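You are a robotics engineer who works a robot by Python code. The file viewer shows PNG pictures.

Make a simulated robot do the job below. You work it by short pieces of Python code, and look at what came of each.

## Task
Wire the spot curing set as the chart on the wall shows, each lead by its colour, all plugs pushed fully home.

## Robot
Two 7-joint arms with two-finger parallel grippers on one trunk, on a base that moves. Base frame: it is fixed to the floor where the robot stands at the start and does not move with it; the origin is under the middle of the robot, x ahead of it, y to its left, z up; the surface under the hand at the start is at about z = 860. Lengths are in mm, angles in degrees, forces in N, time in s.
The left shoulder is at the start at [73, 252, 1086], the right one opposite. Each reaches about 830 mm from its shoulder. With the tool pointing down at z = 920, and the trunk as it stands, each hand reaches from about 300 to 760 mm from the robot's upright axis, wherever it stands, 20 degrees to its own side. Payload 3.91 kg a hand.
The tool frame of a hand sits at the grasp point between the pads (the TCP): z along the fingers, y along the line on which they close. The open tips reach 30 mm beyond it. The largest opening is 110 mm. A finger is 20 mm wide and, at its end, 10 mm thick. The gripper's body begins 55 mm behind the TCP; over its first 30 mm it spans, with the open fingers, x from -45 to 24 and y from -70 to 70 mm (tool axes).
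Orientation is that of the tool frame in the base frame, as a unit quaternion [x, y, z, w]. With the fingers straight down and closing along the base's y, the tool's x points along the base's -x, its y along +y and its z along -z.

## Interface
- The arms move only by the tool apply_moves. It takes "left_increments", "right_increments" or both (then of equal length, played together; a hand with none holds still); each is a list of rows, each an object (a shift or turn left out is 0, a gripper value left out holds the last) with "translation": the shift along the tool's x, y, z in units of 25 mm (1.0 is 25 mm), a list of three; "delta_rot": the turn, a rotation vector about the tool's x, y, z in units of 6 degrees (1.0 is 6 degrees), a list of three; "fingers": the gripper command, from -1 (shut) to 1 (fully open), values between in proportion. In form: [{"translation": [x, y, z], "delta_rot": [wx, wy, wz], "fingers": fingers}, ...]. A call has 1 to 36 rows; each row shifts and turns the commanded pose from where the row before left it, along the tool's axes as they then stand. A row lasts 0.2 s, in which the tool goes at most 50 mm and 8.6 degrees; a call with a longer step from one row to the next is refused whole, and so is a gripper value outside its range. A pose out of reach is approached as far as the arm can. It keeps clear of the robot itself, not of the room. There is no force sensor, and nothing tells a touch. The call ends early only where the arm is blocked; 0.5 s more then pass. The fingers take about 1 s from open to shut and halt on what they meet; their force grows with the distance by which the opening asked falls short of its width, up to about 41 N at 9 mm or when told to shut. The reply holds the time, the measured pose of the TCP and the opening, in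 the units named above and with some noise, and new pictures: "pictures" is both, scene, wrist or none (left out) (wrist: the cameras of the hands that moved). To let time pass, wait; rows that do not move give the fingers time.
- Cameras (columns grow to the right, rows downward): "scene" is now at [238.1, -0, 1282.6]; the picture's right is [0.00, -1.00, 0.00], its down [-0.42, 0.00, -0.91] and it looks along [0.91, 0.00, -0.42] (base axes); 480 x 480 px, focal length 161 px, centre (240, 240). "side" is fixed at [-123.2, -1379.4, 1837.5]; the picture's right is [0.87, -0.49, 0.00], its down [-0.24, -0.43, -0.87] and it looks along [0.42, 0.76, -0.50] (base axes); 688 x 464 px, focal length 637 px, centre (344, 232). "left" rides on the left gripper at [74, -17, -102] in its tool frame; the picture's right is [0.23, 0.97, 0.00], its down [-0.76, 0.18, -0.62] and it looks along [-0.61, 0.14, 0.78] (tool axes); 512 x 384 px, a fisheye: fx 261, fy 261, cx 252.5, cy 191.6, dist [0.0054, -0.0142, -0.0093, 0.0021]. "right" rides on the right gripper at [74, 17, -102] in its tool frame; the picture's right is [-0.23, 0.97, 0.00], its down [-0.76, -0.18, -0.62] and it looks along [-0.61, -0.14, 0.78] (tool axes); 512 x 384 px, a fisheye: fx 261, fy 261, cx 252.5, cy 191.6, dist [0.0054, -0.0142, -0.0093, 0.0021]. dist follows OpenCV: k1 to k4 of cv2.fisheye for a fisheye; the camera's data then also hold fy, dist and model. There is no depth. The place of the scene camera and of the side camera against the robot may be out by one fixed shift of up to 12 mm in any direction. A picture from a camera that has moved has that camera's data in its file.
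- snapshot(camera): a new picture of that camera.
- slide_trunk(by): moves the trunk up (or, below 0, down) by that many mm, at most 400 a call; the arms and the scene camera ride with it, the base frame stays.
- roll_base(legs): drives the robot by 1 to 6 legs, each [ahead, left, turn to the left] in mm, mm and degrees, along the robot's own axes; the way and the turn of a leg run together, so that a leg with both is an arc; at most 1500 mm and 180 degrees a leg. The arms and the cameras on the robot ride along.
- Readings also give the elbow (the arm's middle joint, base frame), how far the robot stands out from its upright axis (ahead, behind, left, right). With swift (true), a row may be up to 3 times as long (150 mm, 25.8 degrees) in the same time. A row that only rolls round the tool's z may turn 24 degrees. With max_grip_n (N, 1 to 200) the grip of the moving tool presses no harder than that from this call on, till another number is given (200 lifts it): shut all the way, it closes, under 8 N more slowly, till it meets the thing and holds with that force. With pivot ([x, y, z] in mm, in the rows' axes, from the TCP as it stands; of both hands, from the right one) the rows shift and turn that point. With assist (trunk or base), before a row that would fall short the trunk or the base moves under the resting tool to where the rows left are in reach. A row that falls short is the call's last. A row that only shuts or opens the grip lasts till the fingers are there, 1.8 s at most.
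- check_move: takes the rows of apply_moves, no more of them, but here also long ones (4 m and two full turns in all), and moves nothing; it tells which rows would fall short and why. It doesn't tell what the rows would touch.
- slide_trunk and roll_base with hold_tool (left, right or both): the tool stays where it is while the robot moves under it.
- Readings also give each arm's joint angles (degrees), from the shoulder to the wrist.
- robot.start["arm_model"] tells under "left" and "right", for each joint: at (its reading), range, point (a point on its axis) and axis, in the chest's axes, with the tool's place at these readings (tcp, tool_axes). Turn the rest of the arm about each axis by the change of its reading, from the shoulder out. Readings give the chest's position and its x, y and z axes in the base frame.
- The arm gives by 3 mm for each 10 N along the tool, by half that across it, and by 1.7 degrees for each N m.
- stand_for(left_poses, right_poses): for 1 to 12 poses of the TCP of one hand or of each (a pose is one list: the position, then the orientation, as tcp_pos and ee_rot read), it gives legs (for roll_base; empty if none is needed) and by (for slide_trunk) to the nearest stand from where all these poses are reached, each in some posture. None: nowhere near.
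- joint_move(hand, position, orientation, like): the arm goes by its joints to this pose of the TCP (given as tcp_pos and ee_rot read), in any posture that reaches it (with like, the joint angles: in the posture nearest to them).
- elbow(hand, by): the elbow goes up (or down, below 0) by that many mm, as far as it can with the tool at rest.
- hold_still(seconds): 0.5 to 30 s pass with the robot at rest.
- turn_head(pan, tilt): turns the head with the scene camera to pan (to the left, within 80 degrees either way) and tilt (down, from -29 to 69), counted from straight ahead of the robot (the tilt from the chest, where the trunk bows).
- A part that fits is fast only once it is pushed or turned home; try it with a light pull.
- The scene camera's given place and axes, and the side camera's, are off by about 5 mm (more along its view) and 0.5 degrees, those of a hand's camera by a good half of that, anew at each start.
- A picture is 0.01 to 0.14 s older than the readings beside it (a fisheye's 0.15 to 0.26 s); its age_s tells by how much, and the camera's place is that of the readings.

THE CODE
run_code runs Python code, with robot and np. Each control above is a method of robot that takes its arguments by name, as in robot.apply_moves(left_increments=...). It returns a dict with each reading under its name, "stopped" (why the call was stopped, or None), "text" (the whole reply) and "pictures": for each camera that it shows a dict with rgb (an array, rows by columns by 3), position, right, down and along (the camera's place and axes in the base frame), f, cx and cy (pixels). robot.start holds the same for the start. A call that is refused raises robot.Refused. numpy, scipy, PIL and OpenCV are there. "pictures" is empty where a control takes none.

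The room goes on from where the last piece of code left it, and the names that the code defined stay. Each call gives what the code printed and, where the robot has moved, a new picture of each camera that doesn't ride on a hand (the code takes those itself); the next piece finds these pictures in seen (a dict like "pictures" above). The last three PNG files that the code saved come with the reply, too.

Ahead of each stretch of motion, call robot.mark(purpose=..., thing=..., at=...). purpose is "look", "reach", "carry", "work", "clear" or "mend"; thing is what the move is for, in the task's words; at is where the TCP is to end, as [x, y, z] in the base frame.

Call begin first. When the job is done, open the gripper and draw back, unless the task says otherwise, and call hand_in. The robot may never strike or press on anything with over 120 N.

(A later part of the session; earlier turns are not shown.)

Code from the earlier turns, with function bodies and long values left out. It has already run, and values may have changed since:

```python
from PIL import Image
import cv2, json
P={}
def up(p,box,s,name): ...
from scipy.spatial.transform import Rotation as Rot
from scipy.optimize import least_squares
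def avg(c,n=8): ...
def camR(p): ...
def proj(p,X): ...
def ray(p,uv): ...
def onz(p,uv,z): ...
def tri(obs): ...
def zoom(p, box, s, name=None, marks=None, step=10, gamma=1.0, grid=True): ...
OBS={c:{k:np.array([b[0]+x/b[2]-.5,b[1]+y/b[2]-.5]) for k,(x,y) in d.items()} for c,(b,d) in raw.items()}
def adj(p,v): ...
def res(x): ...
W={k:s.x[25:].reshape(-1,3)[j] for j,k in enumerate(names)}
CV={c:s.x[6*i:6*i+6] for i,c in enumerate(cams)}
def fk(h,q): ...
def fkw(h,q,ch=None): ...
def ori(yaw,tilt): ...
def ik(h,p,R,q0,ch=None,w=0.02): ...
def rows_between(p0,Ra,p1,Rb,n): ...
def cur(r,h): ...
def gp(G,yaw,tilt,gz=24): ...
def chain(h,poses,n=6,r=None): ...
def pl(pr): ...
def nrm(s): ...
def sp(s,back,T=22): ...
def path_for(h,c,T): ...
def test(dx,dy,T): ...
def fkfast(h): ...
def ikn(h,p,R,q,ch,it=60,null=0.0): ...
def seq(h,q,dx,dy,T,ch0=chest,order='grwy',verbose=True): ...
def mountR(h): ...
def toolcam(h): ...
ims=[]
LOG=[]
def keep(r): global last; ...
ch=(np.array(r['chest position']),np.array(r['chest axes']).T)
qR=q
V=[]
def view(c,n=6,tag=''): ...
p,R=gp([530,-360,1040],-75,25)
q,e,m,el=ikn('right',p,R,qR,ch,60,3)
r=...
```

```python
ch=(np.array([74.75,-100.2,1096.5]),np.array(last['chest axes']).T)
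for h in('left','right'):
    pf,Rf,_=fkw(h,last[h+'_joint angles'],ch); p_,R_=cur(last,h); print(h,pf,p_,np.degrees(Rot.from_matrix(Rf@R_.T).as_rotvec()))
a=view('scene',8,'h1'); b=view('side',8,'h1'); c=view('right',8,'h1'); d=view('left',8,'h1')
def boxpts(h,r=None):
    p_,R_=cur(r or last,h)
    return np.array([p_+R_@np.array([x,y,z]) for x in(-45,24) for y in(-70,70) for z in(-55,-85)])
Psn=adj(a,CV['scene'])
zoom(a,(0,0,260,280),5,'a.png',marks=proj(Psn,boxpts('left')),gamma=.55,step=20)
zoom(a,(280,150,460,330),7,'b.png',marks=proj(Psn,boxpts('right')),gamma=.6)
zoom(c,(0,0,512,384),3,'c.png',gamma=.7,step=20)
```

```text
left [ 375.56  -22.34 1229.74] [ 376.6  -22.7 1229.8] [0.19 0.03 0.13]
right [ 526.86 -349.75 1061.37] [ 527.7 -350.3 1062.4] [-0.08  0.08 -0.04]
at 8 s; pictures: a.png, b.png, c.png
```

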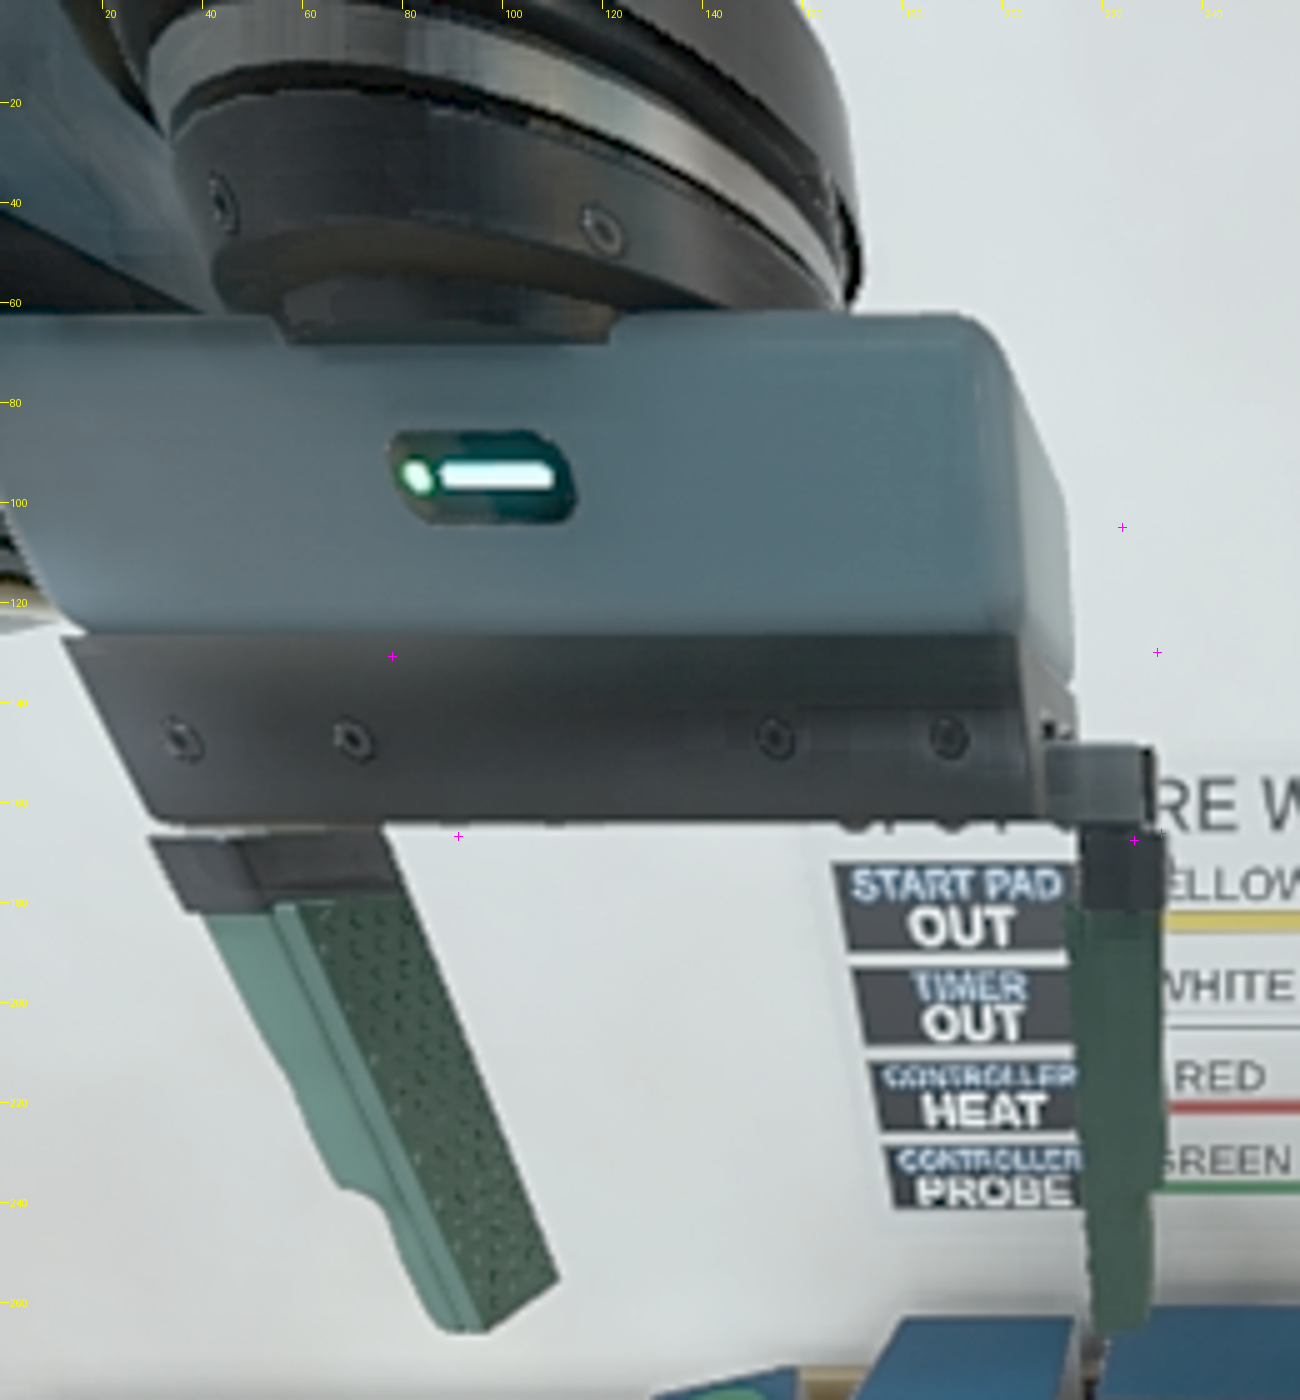

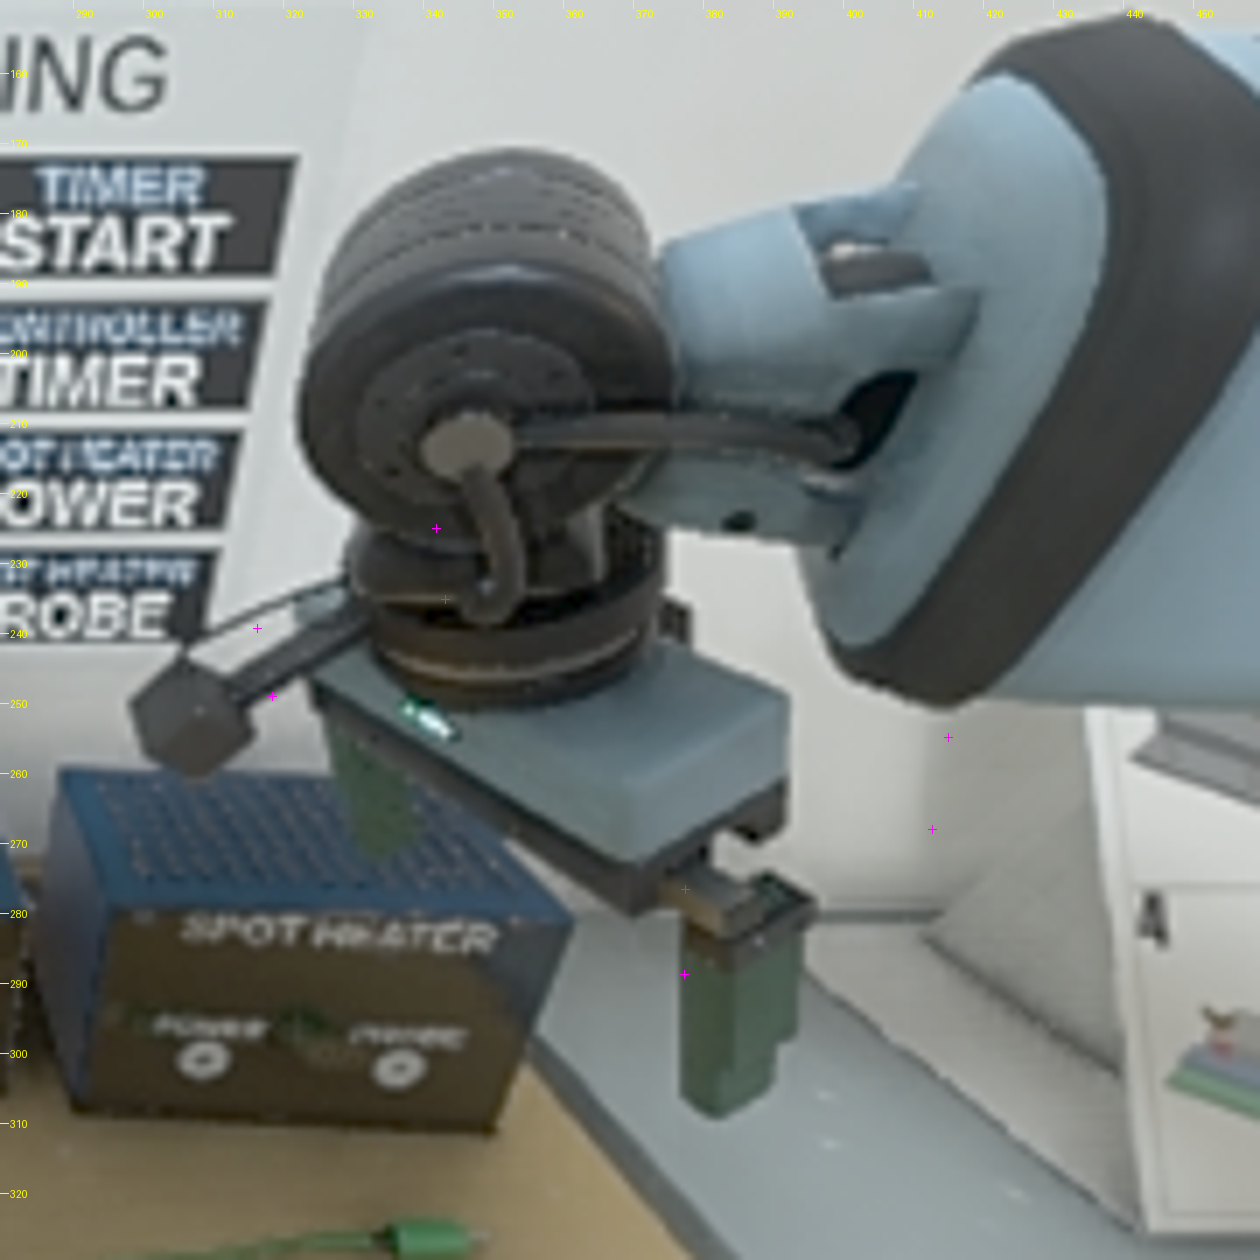

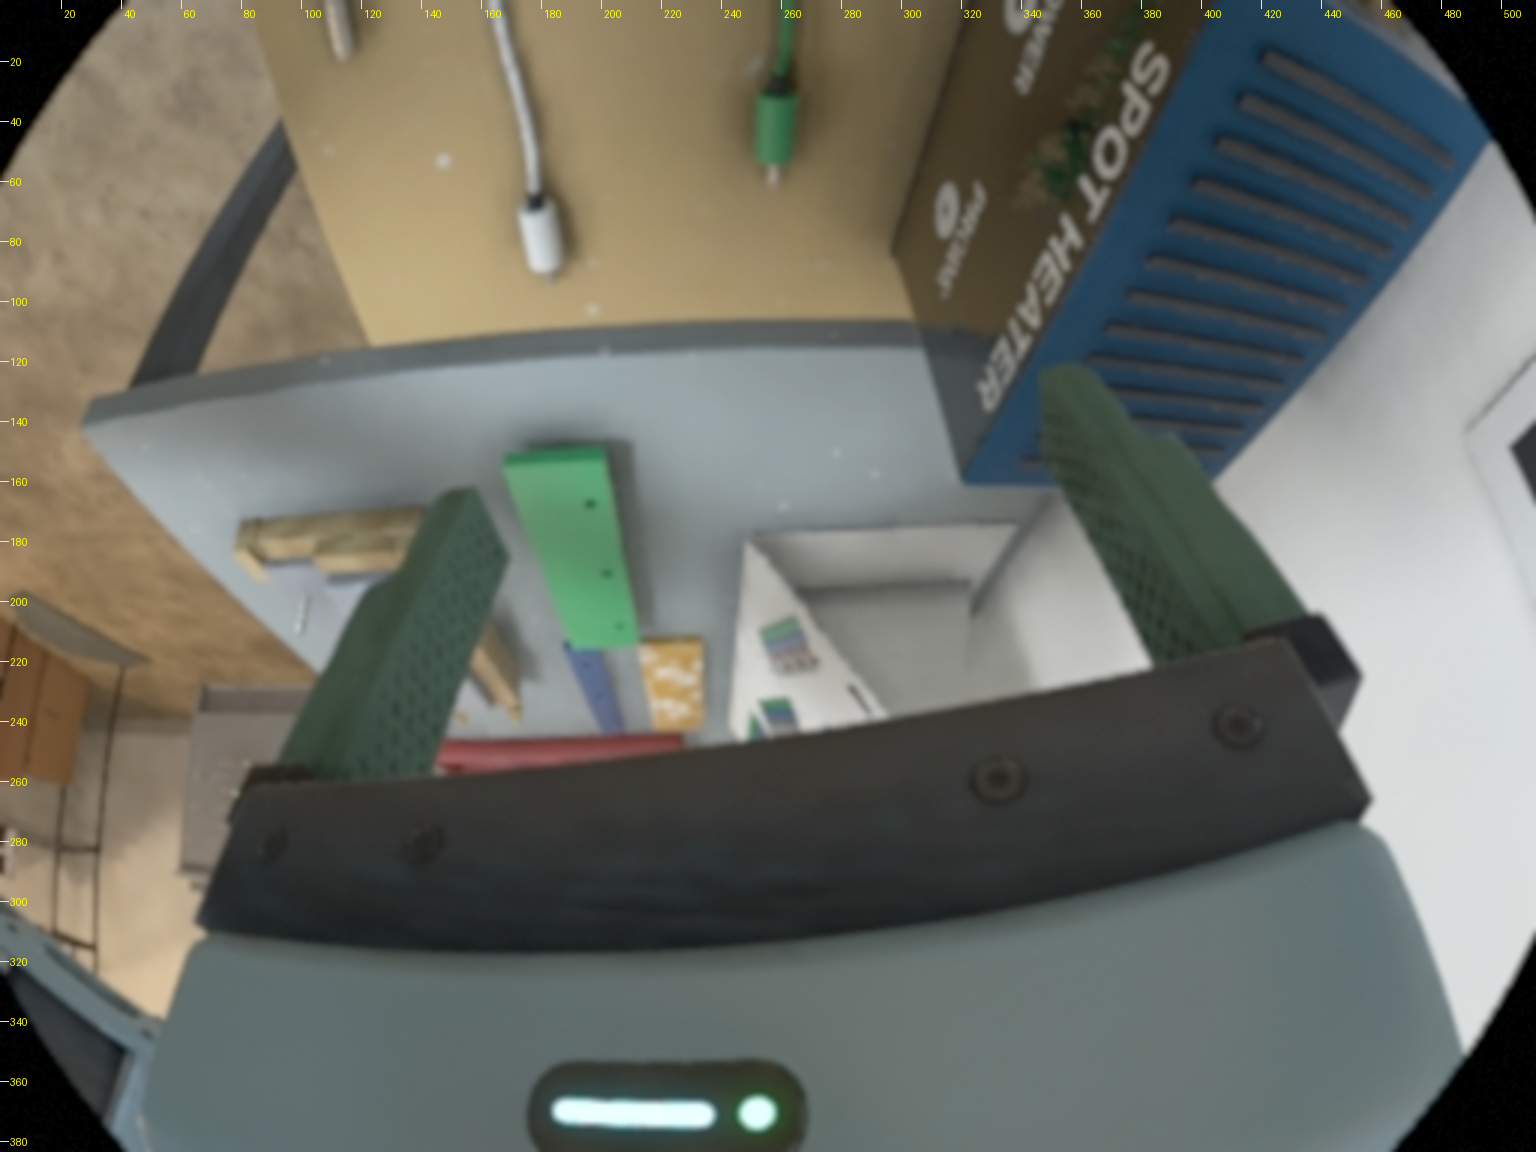

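```python
tc=toolcam('right')
for uv in[(82,262),(428,212)]: print('body',onz(tc,uv,-55))
for uv in[(65,307),(457,267)]:
    d_=ray(tc,uv); print('body2',tc['position']+d_*(24-74)/d_[0])
from scipy.interpolate import CubicSpline, PchipInterpolator
from scipy.spatial.transform import RotationSpline
def chest_est(i=None):
    L_=LOG if i is None else LOG[:i+1]; r=L_[-1]
    same=[x for x in LOG if abs(x['chest axes'][0][2]-r['chest axes'][0][2])<8e-4 and x['trunk travel left (down, up)']==r['trunk travel left (down, up)'] and np.abs(np.array(x['robot x, y, heading'])-r['robot x, y, heading']).max()<1.5]
    A=np.array(r['chest axes']).T; u,s_,vt=np.linalg.svd(A)
    return np.mean([x['chest position'] for x in same],0),u@vt
def pose(h,i=None):
    r=LOG[-1 if i is None else i]; p,R,_=fkw(h,r[h+'_joint angles'],chest_est(i)); u,s_,vt=np.linalg.svd(R); return p,u@vt
CMD={'left':pose('left'),'right':gp([530,-360,1040],-75,25)}
FING={'left':110.,'right':110.}
def curve(h,wps,N=400):
    ps=[CMD[h][0]]+[w[0] for w in wps]; Rs=Rot.from_matrix([CMD[h][1]]+[w[1] for w in wps])
    d=[max(np.linalg.norm(ps[i+1]-ps[i])/35,np.degrees((Rs[i].inv()*Rs[i+1]).magnitude())/7,1e-3) for i in range(len(wps))]
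    t=np.r_[0,np.cumsum(d)]
    fp=PchipInterpolator(t,np.array(ps))
    rv=np.array([(R*Rs[0].inv()).as_rotvec() for R in Rs]); fr=PchipInterpolator(t,rv)
    return t,(lambda s:(fp(s),(Rot.from_rotvec(fr(s))*Rs[0]).as_matrix()))
def ease(n,a=.25):
    x=(np.arange(n)+.5)/n; v=np.minimum(1,np.minimum(x/a,(1-x)/a)); v=.15+.85*v; s=np.cumsum(v); return s/s[-1]
def mkrows(h,wps,n,fing=None,win=(0,1),fwin=(0,.8)):
    t,f=curve(h,wps); i0=int(round(win[0]*n)); i1=int(round(win[1]*n))
    S=np.r_[np.zeros(i0),ease(i1-i0),np.ones(n-i1)]*t[-1]; p,R=CMD[h]; rows=[]
    for i,s_ in enumerate(S):
        p1,R1=f(s_); row=dict(translation=[float(x) for x in R.T@(p1-p)/25],delta_rot=[float(x) for x in np.degrees(Rot.from_matrix(R.T@R1).as_rotvec())/6])
        if fing is not None:
            a=np.clip(((i+1)/n-fwin[0])/max(fwin[1]-fwin[0],1e-6),0,1); row['fingers']=float(np.clip((FING[h]+(fing-FING[h])*a)/55-1,-1,1))
        rows.append(row); p,R=p1,R1
    return rows
def plan(left=None,right=None,n=None,fl=None,fr=None,wl=(0,1),wr=(0,1),fwl=(0,.8),fwr=(0,.8)):
    hs={h:w for h,w in(('left',left),('right',right)) if w is not None}; win={'left':wl,'right':wr}
    if n is None: n=max(3,max(int(np.ceil(curve(h,w)[0][-1]*1.25/(win[h][1]-win[h][0])))+1 for h,w in hs.items()))
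    while True:
        kw={h+'_increments':mkrows(h,w,n,{'left':fl,'right':fr}[h],win[h],{'left':fwl,'right':fwr}[h]) for h,w in hs.items()}
        if all(np.linalg.norm(r['translation'])<1.9 and np.linalg.norm(r['delta_rot'])<1.4 for v in kw.values() for r in v): return kw,hs,n
        n+=1
def status():
    for h in('left','right'):
        p,R=pose(h); print(h,'pos',p,'dev(world)',p-CMD[h][0],'rot',np.degrees(Rot.from_matrix(R@CMD[h][1].T).as_rotvec()),'w',last[h+'_width'],'q',last[h+'_joint angles'],'read-fk',np.array(last[h+'_tcp_pos'])-p)
    print('t',last['clock'],'stopped',last['stopped'],'chest',last['chest position'],last['chest axes'][0],last['trunk travel left (down, up)'])
def move(left=None,right=None,dry=False,extra={},quiet=False,**k):
    kw,hs,n=plan(left,right,**k)
    t=robot.check_move(**kw)['text']
    if dry or 'every row' not in t: print(n,'rows:',t); return False
    r=keep(robot.apply_moves(**kw,**extra))
    for h,w in hs.items():
        CMD[h]=w[-1]; f=k.get('fl' if h=='left' else 'fr')
        if f is not None: FING[h]=f
    if r['stopped']: print(r['text'])
    if not quiet: print(n,'rows'); status()
    return not r['stopped']
T=25
hl=gp(W['gL']+[0,-12,50],90,T); hr=gp(W['gR']+[-8,12,50],-90,T)
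print(move(left=[gp([490,40,1060],55,18),hl],right=[hr],fl=36,fr=36,wr=(.35,1),fwr=(0,.5),dry=True))
```

```text
body [ 19.25 -61.8  -55.  ]
body [ 17.94  57.34 -55.  ]
body2 [ 24.   -54.   -77.44]
body2 [ 24.    52.4  -78.38]
18 rows: every row is in reach
False
at 8 s; pictures: scene, side
```

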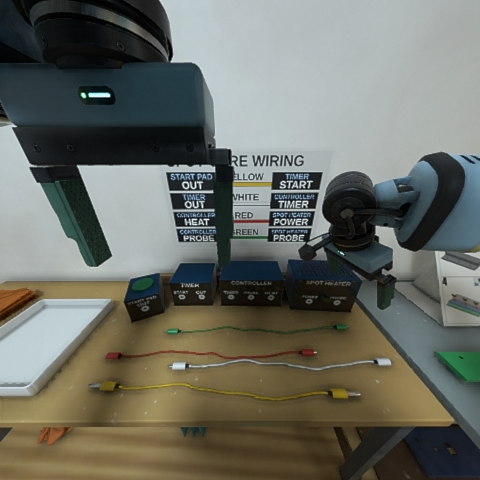

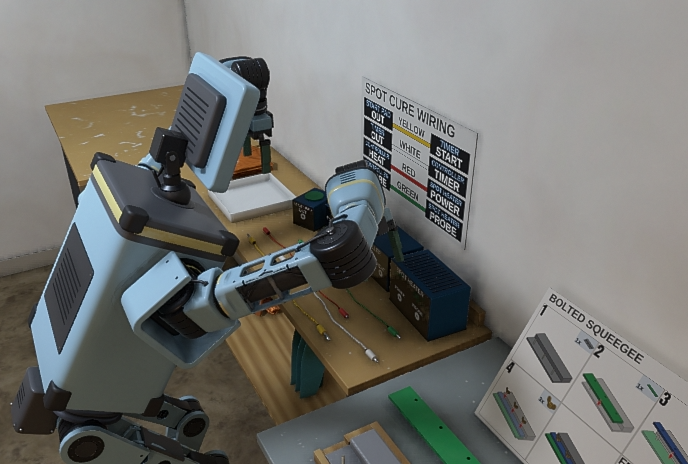

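```python
robot.mark(purpose='reach',thing='green lead, both plugs',at=[float(x) for x in hl[0]])
move(left=[gp([490,40,1060],55,18),hl],right=[hr],fl=36,fr=36,wr=(.35,1),fwr=(0,.5))
def view(c,n=6,tag=''):
    p=avg(c,n); p['cam']=c; p['tag']=tag; p['read']=LOG[-1]; p['i']=len(LOG)-1; V.append(p); return p
a=view('left',8,'gh'); b=view('right',8,'gh')
zoom(a,(0,0,512,300),3,'a.png',gamma=.7,step=20); zoom(b,(0,0,512,300),3,'b.png',gamma=.7,step=20)
```

```text
18 rows
left pos [540.99  65.67 942.96] dev(world) [1.41 1.   0.71] rot [ 0.04  0.06 -0.17] w 36.4 q [138.0, 22.3, -108.8, 94.3, 96.1, -100.5, 157.6] read-fk [ 0.31 -1.37 -0.16]
right pos [ 543.82 -362.16  942.37] dev(world) [ 0.78  2.18 -0.6 ] rot [-0.06  0.16 -0.  ] w 35.5 q [140.8, 36.1, -113.0, 100.0, -88.1, 98.7, -30.6] read-fk [-1.02 -1.94  1.13]
t 12.3 stopped None chest [75.2, -99.0, 1098.7] [0.8612, 0.0, -0.5083] [-350.0, 164.0]
at 12 s; pictures: scene, side, a.png, b.png
```

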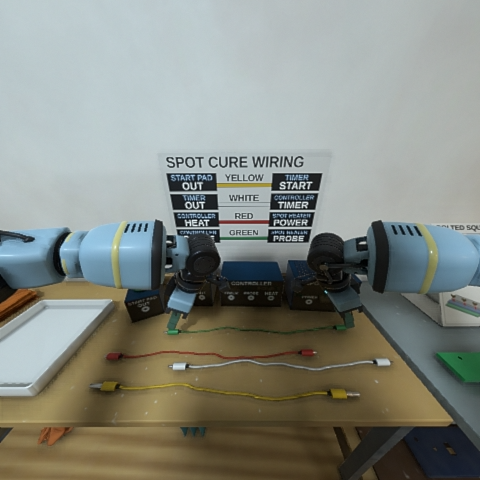

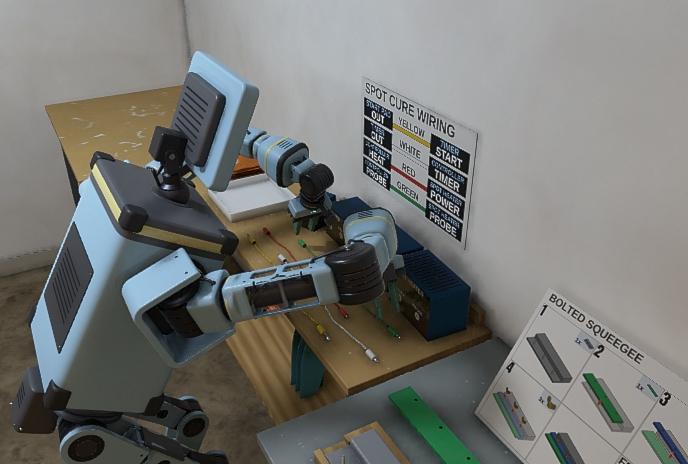

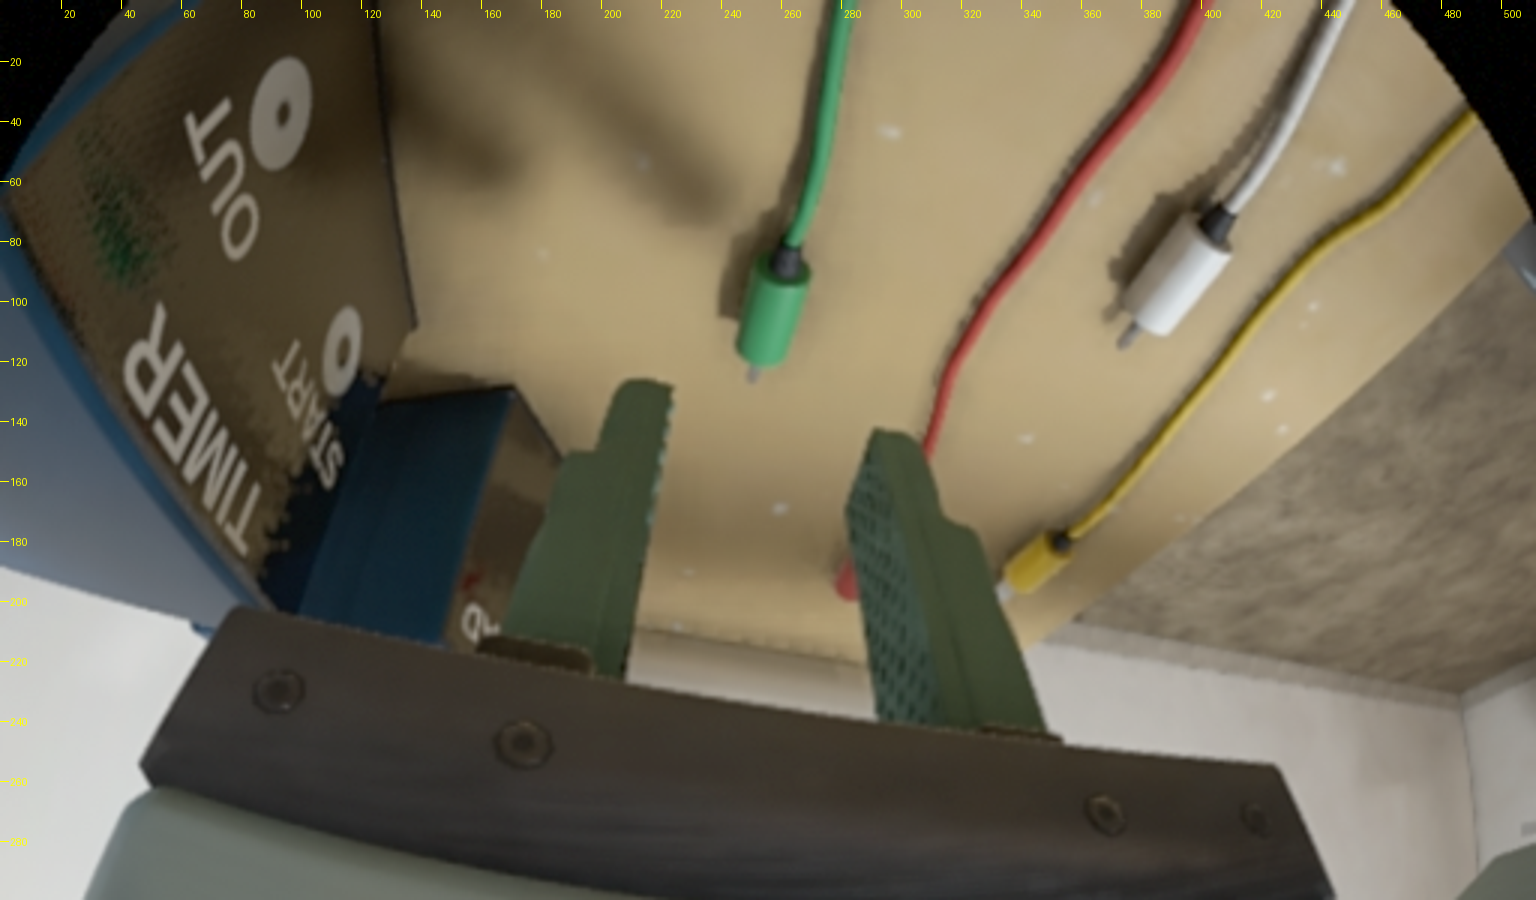

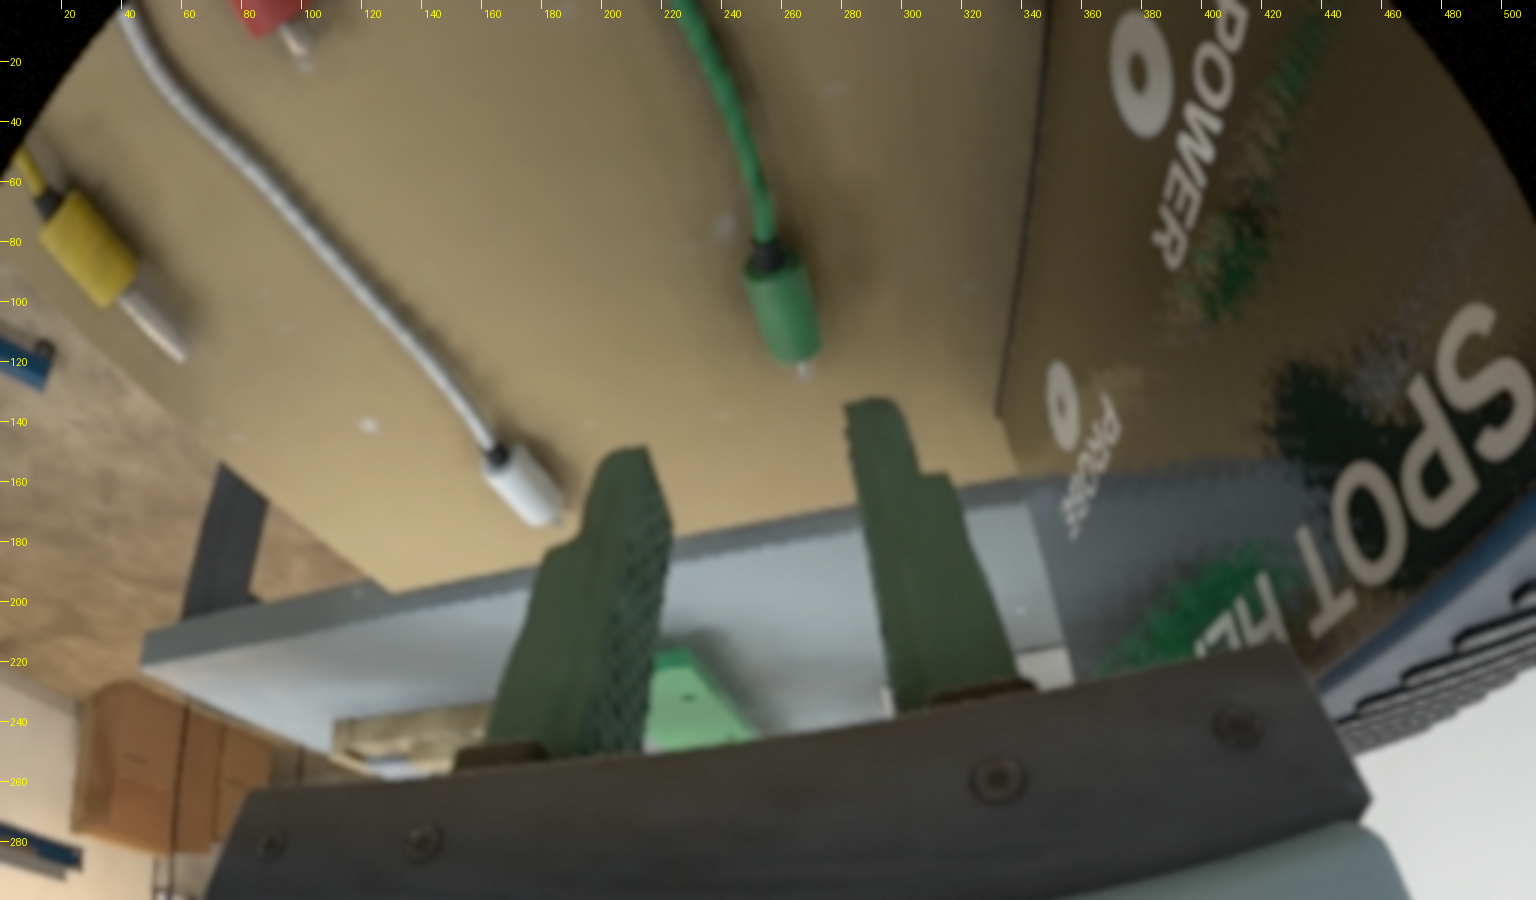

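```python
from scipy import ndimage as ndi
st={k:v for k,v in robot.start.items() if k not in('pictures','text','arm_model')}
LOG.append(st); LOG.insert(0,LOG.pop())
for v in V:
    v['i']=[i for i,x in enumerate(LOG) if x is v['read']][0]
for c in('left','right','scene','side'):
    p=dict(P[c]); p.update(cam=c,tag='start',i=0,read=st); V.append(p)
def orth(A): u,s_,vt=np.linalg.svd(A); return u@vt
def chest_raw(r):
    A=orth(np.array(r['chest axes']).T); es=[np.array(r['chest position'])]
    for h in('left','right'):
        p,R,el=fk(h,r[h+'_joint angles']); es+=[np.array(r[h+'_tcp_pos'])-A@p]
    return np.mean(es,0),A
for r in LOG:
    c,A=chest_raw(r); print(c,r['chest position'],np.degrees(np.arcsin(A[0,2])),r['robot x, y, heading'],[np.array(r[h+'_elbow'])-A@fk(h,r[h+'_joint angles'])[2]-c for h in('left','right')])
LEV=np.array([0,0,350.])
def chest_est(i=None):
    r=LOG[-1 if i is None else i]; c,A=chest_raw(r); es=[]
    for x in LOG:
        if x['trunk travel left (down, up)']==r['trunk travel left (down, up)'] and np.abs(np.array(x['robot x, y, heading'])-r['robot x, y, heading']).max()<2.5:
            cx,Ax=chest_raw(x)
            if np.abs(Ax-A).max()<.012: es.append(cx-Ax@LEV+A@LEV)
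    return np.mean(es,0),A
MR={h:orth(np.array([[.2283*sg,.9736,0],[-.7617,.1786*sg,-.6228],[-.6064,.1422*sg,.7824]]).T) for h,sg in(('left',1),('right',-1))}
MP={'left':np.array([74.,-17,-102]),'right':np.array([74.,17,-102])}
MV={'left':np.zeros(6),'right':np.zeros(6),'scene':CV['scene'].copy(),'side':CV['side'].copy()}
def toolcam(h,mv=None):
    q={k:P[h][k] for k in('f','cx','cy','dist','model')}; q['position']=MP[h]; q['right'],q['down'],q['along']=MR[h].T
    return adj(q,MV[h] if mv is None else mv)
def cam(v,mv=None,hp=None):
    c=v['cam']
    if c in('scene','side'): return adj(v,MV[c] if mv is None else mv)
    p,R=hp if hp is not None else pose(c,v['i']); q=toolcam(c,mv); Rc=R@camR(q)
    q['position']=p+R@q['position']; q['right'],q['down'],q['along']=Rc.T; q['rgb']=v['rgb']; return q
def getv(c,tag): return [v for v in V if v['cam']==c and v['tag']==tag][-1]
def sample(q,X,img=None):
    uv=proj(q,X.reshape(-1,3)).astype(np.float32).reshape(X.shape[:-1]+(2,))
    return cv2.remap(q['rgb'] if img is None else img,uv[...,0],uv[...,1],cv2.INTER_CUBIC)
def facegrid(s,C,half=18,res=.2):
    n=nrm(s); e=np.array([n[1],-n[0],0]); g=np.arange(-half,half+1e-6,res); A,B=np.meshgrid(g,g)
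    return C+A[...,None]*e+B[...,None]*np.array([0,0,-1.]),A,B,e
ims=[]
for c,tag,s_ in[('left','gh','tOUT'),('left','gh','tSTART'),('right','gh','hPOWER'),('right','gh','hPROBE'),('right','h1','hPROBE'),('left','stand','tOUT')]:
    X,A,B,e=facegrid(s_,W[s_]); ims.append(sample(cam(getv(c,tag)),X))
Image.fromarray(np.hstack(ims)).resize((181*6*2,181*2)).save('a.png')
def topview(q,x0,x1,y0,y1,z=862,res=.5):
    xs=np.arange(x1,x0,-res); ys=np.arange(y1,y0,-res); Y,X=np.meshgrid(ys,xs)
    return sample(q,np.dstack([X,Y,np.full_like(X,z)]))
Image.fromarray(np.vstack([topview(cam(getv('left',t)),360,660,-50,300) for t in('start','gh')])).save('b.png')
Image.fromarray(np.vstack([topview(cam(getv('right',t)),360,660,-520,-200) for t in('stand','h1','gh')])).save('c.png')
```

```text
[  55.94   -0.37 1096.35] [55.4, 0.4, 1097.5] 30.742674979528246 [0.7, 0.0, 0.2] [array([-1.43,  0.19, -1.81]), array([1.21, 0.  , 2.39])]
[  75.66 -100.7  1096.13] [74.7, -100.3, 1096.2] 30.7426742829336 [17.2, -99.5, 0.1] [array([-0.25,  0.68,  1.17]), array([ 1.33, -1.37,  1.25])]
[  75.4  -100.47 1096.83] [74.8, -100.1, 1096.4] 30.72989750620025 [17.2, -99.6, 0.1] [array([1.23, 1.  , 0.23]), array([-1.2 ,  0.57, -0.39])]
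[  74.96 -100.11 1099.03] [75.2, -99.0, 1098.7] 30.55007932904561 [17.2, -99.6, 0.1] [array([-1.83, -1.67,  1.39]), array([-2.92, -0.9 , -0.74])]
at 12 s; pictures: b.png, c.png
```

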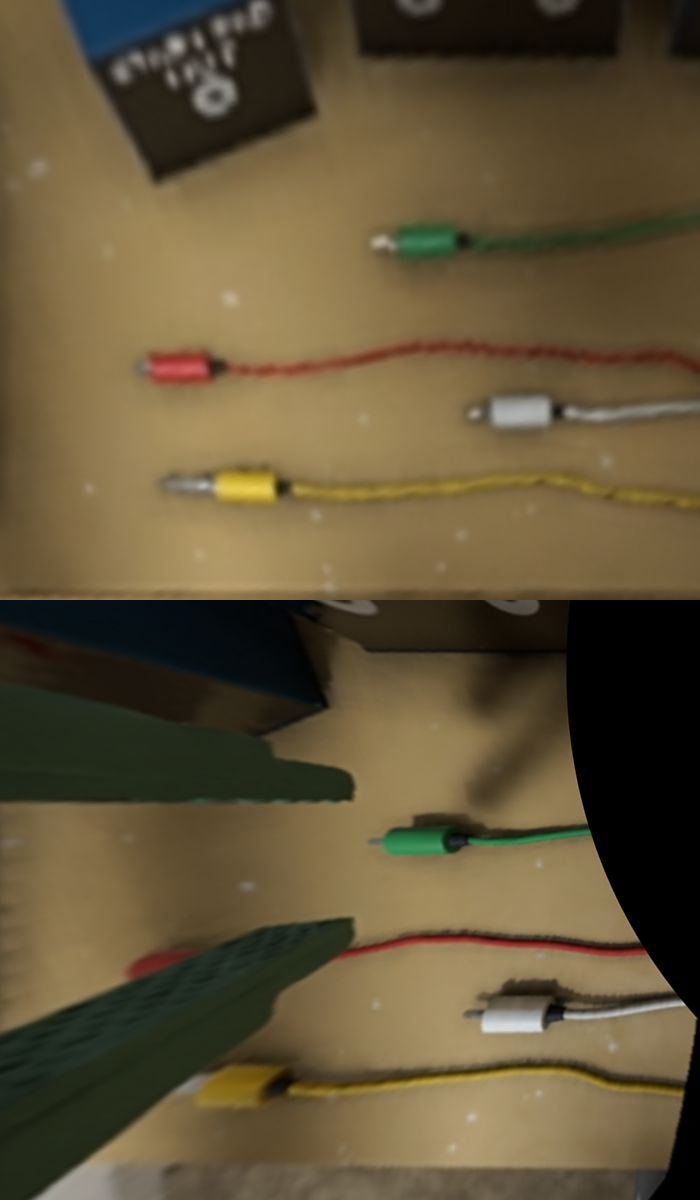

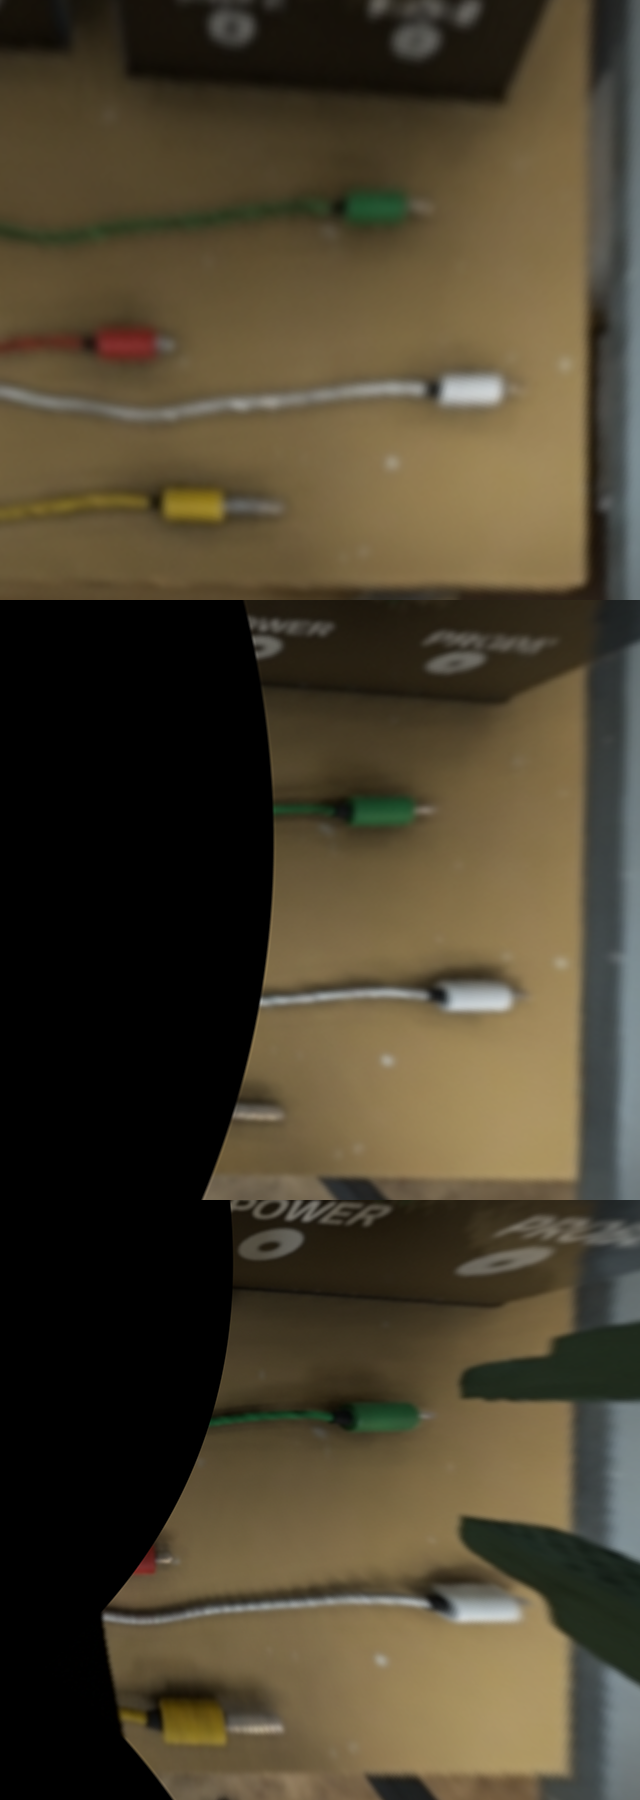

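```python
OB={}  # (view idx,name)->(uv,sigma)
def vi(c,tag): return [i for i,v in enumerate(V) if v['cam']==c and v['tag']==tag][-1]
def gray(v): return v['rgb'].astype(np.float32).mean(2)
def speck(v,uv,r=3):
    g=v['rgb'][...,2].astype(np.float32); hp=ndi.gaussian_filter(g,.7)-ndi.median_filter(g,11)
    uv=np.array(uv,float)
    for _ in range(6):
        u0,v0=int(round(uv[0])),int(round(uv[1])); 
        if u0-r-1<0 or v0-r-1<0 or v0+r+2>g.shape[0] or u0+r+2>g.shape[1]: return None,0
        yy,xx=np.mgrid[v0-r-1:v0+r+2,u0-r-1:u0+r+2]; w=hp[yy,xx]*(np.hypot(xx-uv[0],yy-uv[1])<r+.5); m=w.max()
        w=np.clip(w-.35*m,0,None)
        if w.sum()<=0: return None,0
        uv=np.array([(w*xx).sum(),(w*yy).sum()])/w.sum()
    return uv,m
RO,RI=11.,3.
def ring(v,s,C=None,show=False,q=None,mask=None):
    q=q or cam(v); C=W[s] if C is None else C
    X,A,B,e=facegrid(s,C,20,.25); g=sample(q,X,gray(v))
    ok=np.ones_like(g,bool) if mask is None else sample(q,X,mask.astype(np.float32))<.1
    uvs=proj(q,X.reshape(-1,3)).reshape(X.shape[:2]+(2,)); ok&=(uvs[...,1]>1)&(uvs[...,0]>1)&(uvs[...,0]<510)
    rr=np.hypot(A,B); k=((rr<RO)&(rr>RI)).astype(np.float32)-1.0*((rr>=RO)&(rr<RO+3))-1.0*(rr<=RI); k=k[24:-24,24:-24]
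    sc=cv2.filter2D(g,-1,k-k.mean()); sc[rr>8]=-1e9; j,i=np.unravel_index(sc.argmax(),sc.shape); c0=np.array([A[j,i],B[j,i]])
    # fit in picture pixels with blur
    pr=proj(q,X.reshape(-1,3)); u0,v0=np.floor(pr.min(0)).astype(int); u1,v1=np.ceil(pr.max(0)).astype(int)
    H,Wd=v['rgb'].shape[:2]; u0=max(u0,0);v0=max(v0,0);u1=min(u1,Wd-1);v1=min(v1,H-1); ss=3
    us=(np.arange((u1-u0+1)*ss)+.5)/ss-.5+u0; vs=(np.arange((v1-v0+1)*ss)+.5)/ss-.5+v0; U,Vv=np.meshgrid(us,vs)
    D=rays(q,np.c_[U.ravel(),Vv.ravel()]); n=nrm(s); Pp=q['position']+D*(((C-q['position'])@n)/(D@n))[:,None]-C
    a=(Pp@e).reshape(U.shape); b=-Pp[:,2].reshape(U.shape); G=gray(v)[v0:v1+1,u0:u1+1]
    ac,bc=a[1::ss,1::ss],b[1::ss,1::ss]; sel=(np.hypot(ac-c0[0],bc-c0[1])<RO+3.5)&(bc-c0[1]>-RO-1.5)
    if mask is not None: sel&=~mask[v0:v1+1,u0:u1+1]
    def f(x):
        r=np.hypot(a-x[0],b-x[1]); m=np.clip((x[2]-r)/.3+.5,0,1)*np.clip((r-x[3])/.3+.5,0,1)
        m=ndi.gaussian_filter(m,abs(x[4])*ss)[1::ss,1::ss][sel]
        M=np.c_[m,np.ones_like(m),(bc[sel]-c0[1])*(1-m)]; co=np.linalg.lstsq(M,G[sel],rcond=None)[0]
        return np.r_[M@co-G[sel],(x[3]-RI)*3,(x[2]-RO)*3]
    r_=least_squares(f,[c0[0],c0[1],RO,RI,1.0],loss='soft_l1',f_scale=5,diff_step=None,x_scale=1,method='trf',max_nfev=25)
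    x=r_.x; Xc=C+x[0]*e+x[1]*np.array([0,0,-1.])
    return proj(q,Xc)[0],x,np.sqrt(np.mean(r_.fun**2))
def rays(p,uv):
    x=(uv[:,0]-p['cx'])/p['f']; y=(uv[:,1]-p['cy'])/p['f']
    if p.get('model')=='fisheye':
        td=np.maximum(np.hypot(x,y),1e-9); th=td.copy(); k=p['dist']
        for _ in range(8): th=td/(1+k[0]*th**2+k[1]*th**4+k[2]*th**6+k[3]*th**8)
        d=np.c_[x/td*np.sin(th),y/td*np.sin(th),np.cos(th)]
    else: d=np.c_[x,y,np.ones_like(x)]; d/=np.linalg.norm(d,axis=1)[:,None]
    return d@camR(p).T
for c in OBS:
    for k,uv in OBS[c].items():
        if k[1:] in('L','R'): continue
        OB[(vi(c,'start'),k)]=(uv,.5)
def addtop(c,tag,y1,d):
    v=V[vi(c,tag)]; q=cam(v)
    for k,(i,j) in d.items():
        X=np.array([660-.5*j,y1-.5*i,862]); uv,m=speck(v,proj(q,X)[0]); W.setdefault(k,X)
        if uv is not None and m>4: OB[(vi(c,tag),k)]=(uv,.3 if m>10 else .6)
        print(c,tag,k,round(float(m),1),end='; ')
addtop('left','start',300,dict(s1=(230,298),s2=(363,420),s3=(605,460),s6=(461,535),s7=(316,516),s8=(441,567),s9=(531,509),s11=(107,250)))
addtop('left','gh',300,dict(s1=(247,286),s2=(375,405),s3=(611,446),s6=(471,517),s8=(451,548),s9=(539,492),s11=(127,238)))
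addtop('right','stand',-200,dict(s5=(392,463),s13=(564,363),s14=(328,232)))
addtop('right','h1',-200,dict(s5=(388,460),s13=(561,362),s14=(327,229)))
addtop('right','gh',-200,dict(s5=(381,460),s13=(551,364),s14=(319,232)))
print()
for c,tag,ss_ in[('left','gh',['tOUT','tSTART']),('right','gh',['hPOWER','hPROBE']),('right','h1',['hPROBE']),('left','stand',['padOUT','tSTART','tOUT','cTIMER','cPROBE']),('right','stand',['hPROBE','hPOWER','cHEAT','cPROBE']),('left','start',['padOUT','tSTART','tOUT','cTIMER','hPOWER','hPROBE']),('right','start',['padOUT','tSTART','cTIMER','cPROBE','cHEAT','hPOWER','hPROBE'])]:
    for s_ in ss_:
        uv,x,e=ring(V[vi(c,tag)],s_); print(c,tag,s_,uv,x,round(e,1))
        OB[(vi(c,tag),s_)]=(uv,.25)
Image.fromarray(np.vstack([getv('left','stand')['rgb'][:260],getv('right','stand')['rgb'][:260]])).resize((1536,1560),Image.BICUBIC).save('a.png')
```

```text
left start s1 36.2; left start s2 16.3; left start s3 24.8; left start s6 19.4; left start s7 21.5; left start s8 13.4; left start s9 10.6; left start s11 9.5; left gh s1 30.8; left gh s2 28.3; left gh s3 39.4; left gh s6 38.0; left gh s8 27.3; left gh s9 28.8; left gh s11 10.7; right stand s5 33.2; right stand s13 22.4; right stand s14 10.9; right h1 s5 49.8; right h1 s13 31.6; right h1 s14 15.7; right gh s5 48.0; right gh s13 3.5; right gh s14 13.9; 
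left gh tOUT [93.55 37.35] [ 0.07  4.47 10.3   2.43  0.64] 4.0
left gh tSTART [113.79 116.42] [-0.1   4.29 10.18  3.75  0.76] 8.3
right gh hPOWER [379.29  24.28] [-2.66  0.96 10.45  3.44  1.05] 6.1
right gh hPROBE [353.59 135.3 ] [-0.9   1.99 10.37  2.73  1.14] 4.5
right h1 hPROBE [315.    69.78] [-1.93 -2.57 10.36  2.41  1.14] 3.0
left stand padOUT [323.26 184.98] [-1.7   5.23 10.63  4.08  0.94] 4.6
left stand tSTART [275.32 193.57] [-1.14  5.97 10.72  3.74  0.89] 4.4
left stand tOUT [246.13 188.43] [-0.56  5.45 10.46  2.73  1.  ] 4.1
left stand cTIMER [201.39 179.82] [ 0.51  5.54 10.03  3.29  1.  ] 2.9
left stand cPROBE [171.42 173.97] [ 2.08  5.35 10.63  2.52  0.87] 1.9
right stand hPROBE [245.14 185.82] [ 0.53 -0.53 11.12  2.37  1.22] 1.8
right stand hPOWER [287.84 180.47] [-0.21 -1.9  11.1   3.44  1.27] 2.2
right stand cHEAT [345.73 176.74] [ 0.   -2.85 10.96  3.13  1.24] 2.8
right stand cPROBE [375.43 176.48] [  4.75 -17.73  11.02   3.01   5.41] 2.2
left start padOUT [276.13 183.47] [-1.59  6.83 11.    3.49  0.85] 8.6
left start tSTART [227.66 192.47] [-1.04  6.83 10.53  4.03  0.92] 2.4
left start tOUT [198.07 187.19] [-0.11  6.76 10.51  2.26  0.84] 2.0
left start cTIMER [154.97 179.08] [ 1.23  6.08 10.32  3.12  0.92] 3.0
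left start hPOWER [ 61.23 155.4 ] [ 3.42  5.24 10.49  3.49  0.8 ] 2.3
left start hPROBE [ 36.62 149.23] [ 4.08  5.53 10.48  2.82  0.78] 2.5
right start padOUT [457.8  148.36] [ 1.43 -3.77 11.03  3.15  1.04] 3.3
right start tSTART [423.11 171.31] [ 0.92 -3.18 11.33  3.57  1.15] 2.8
right start cTIMER [358.35 183.08] [-0.01 -2.05 10.09  3.98  1.48] 2.4
right start cPROBE [328.68 188.  ] [ 0.56 -1.56 10.81  3.28  1.42] 1.7
right start cHEAT [297.97 192.93] [ 0.7  -0.95 10.73  3.39  1.26] 2.4
right start hPOWER [240.43 196.86] [ 0.4  -0.19 10.25  4.46  1.38] 2.8
right start hPROBE [201.13 201.63] [ 1.02  1.1  11.31  2.58  1.36] 2.0
at 12 s; pictures: a.png
```

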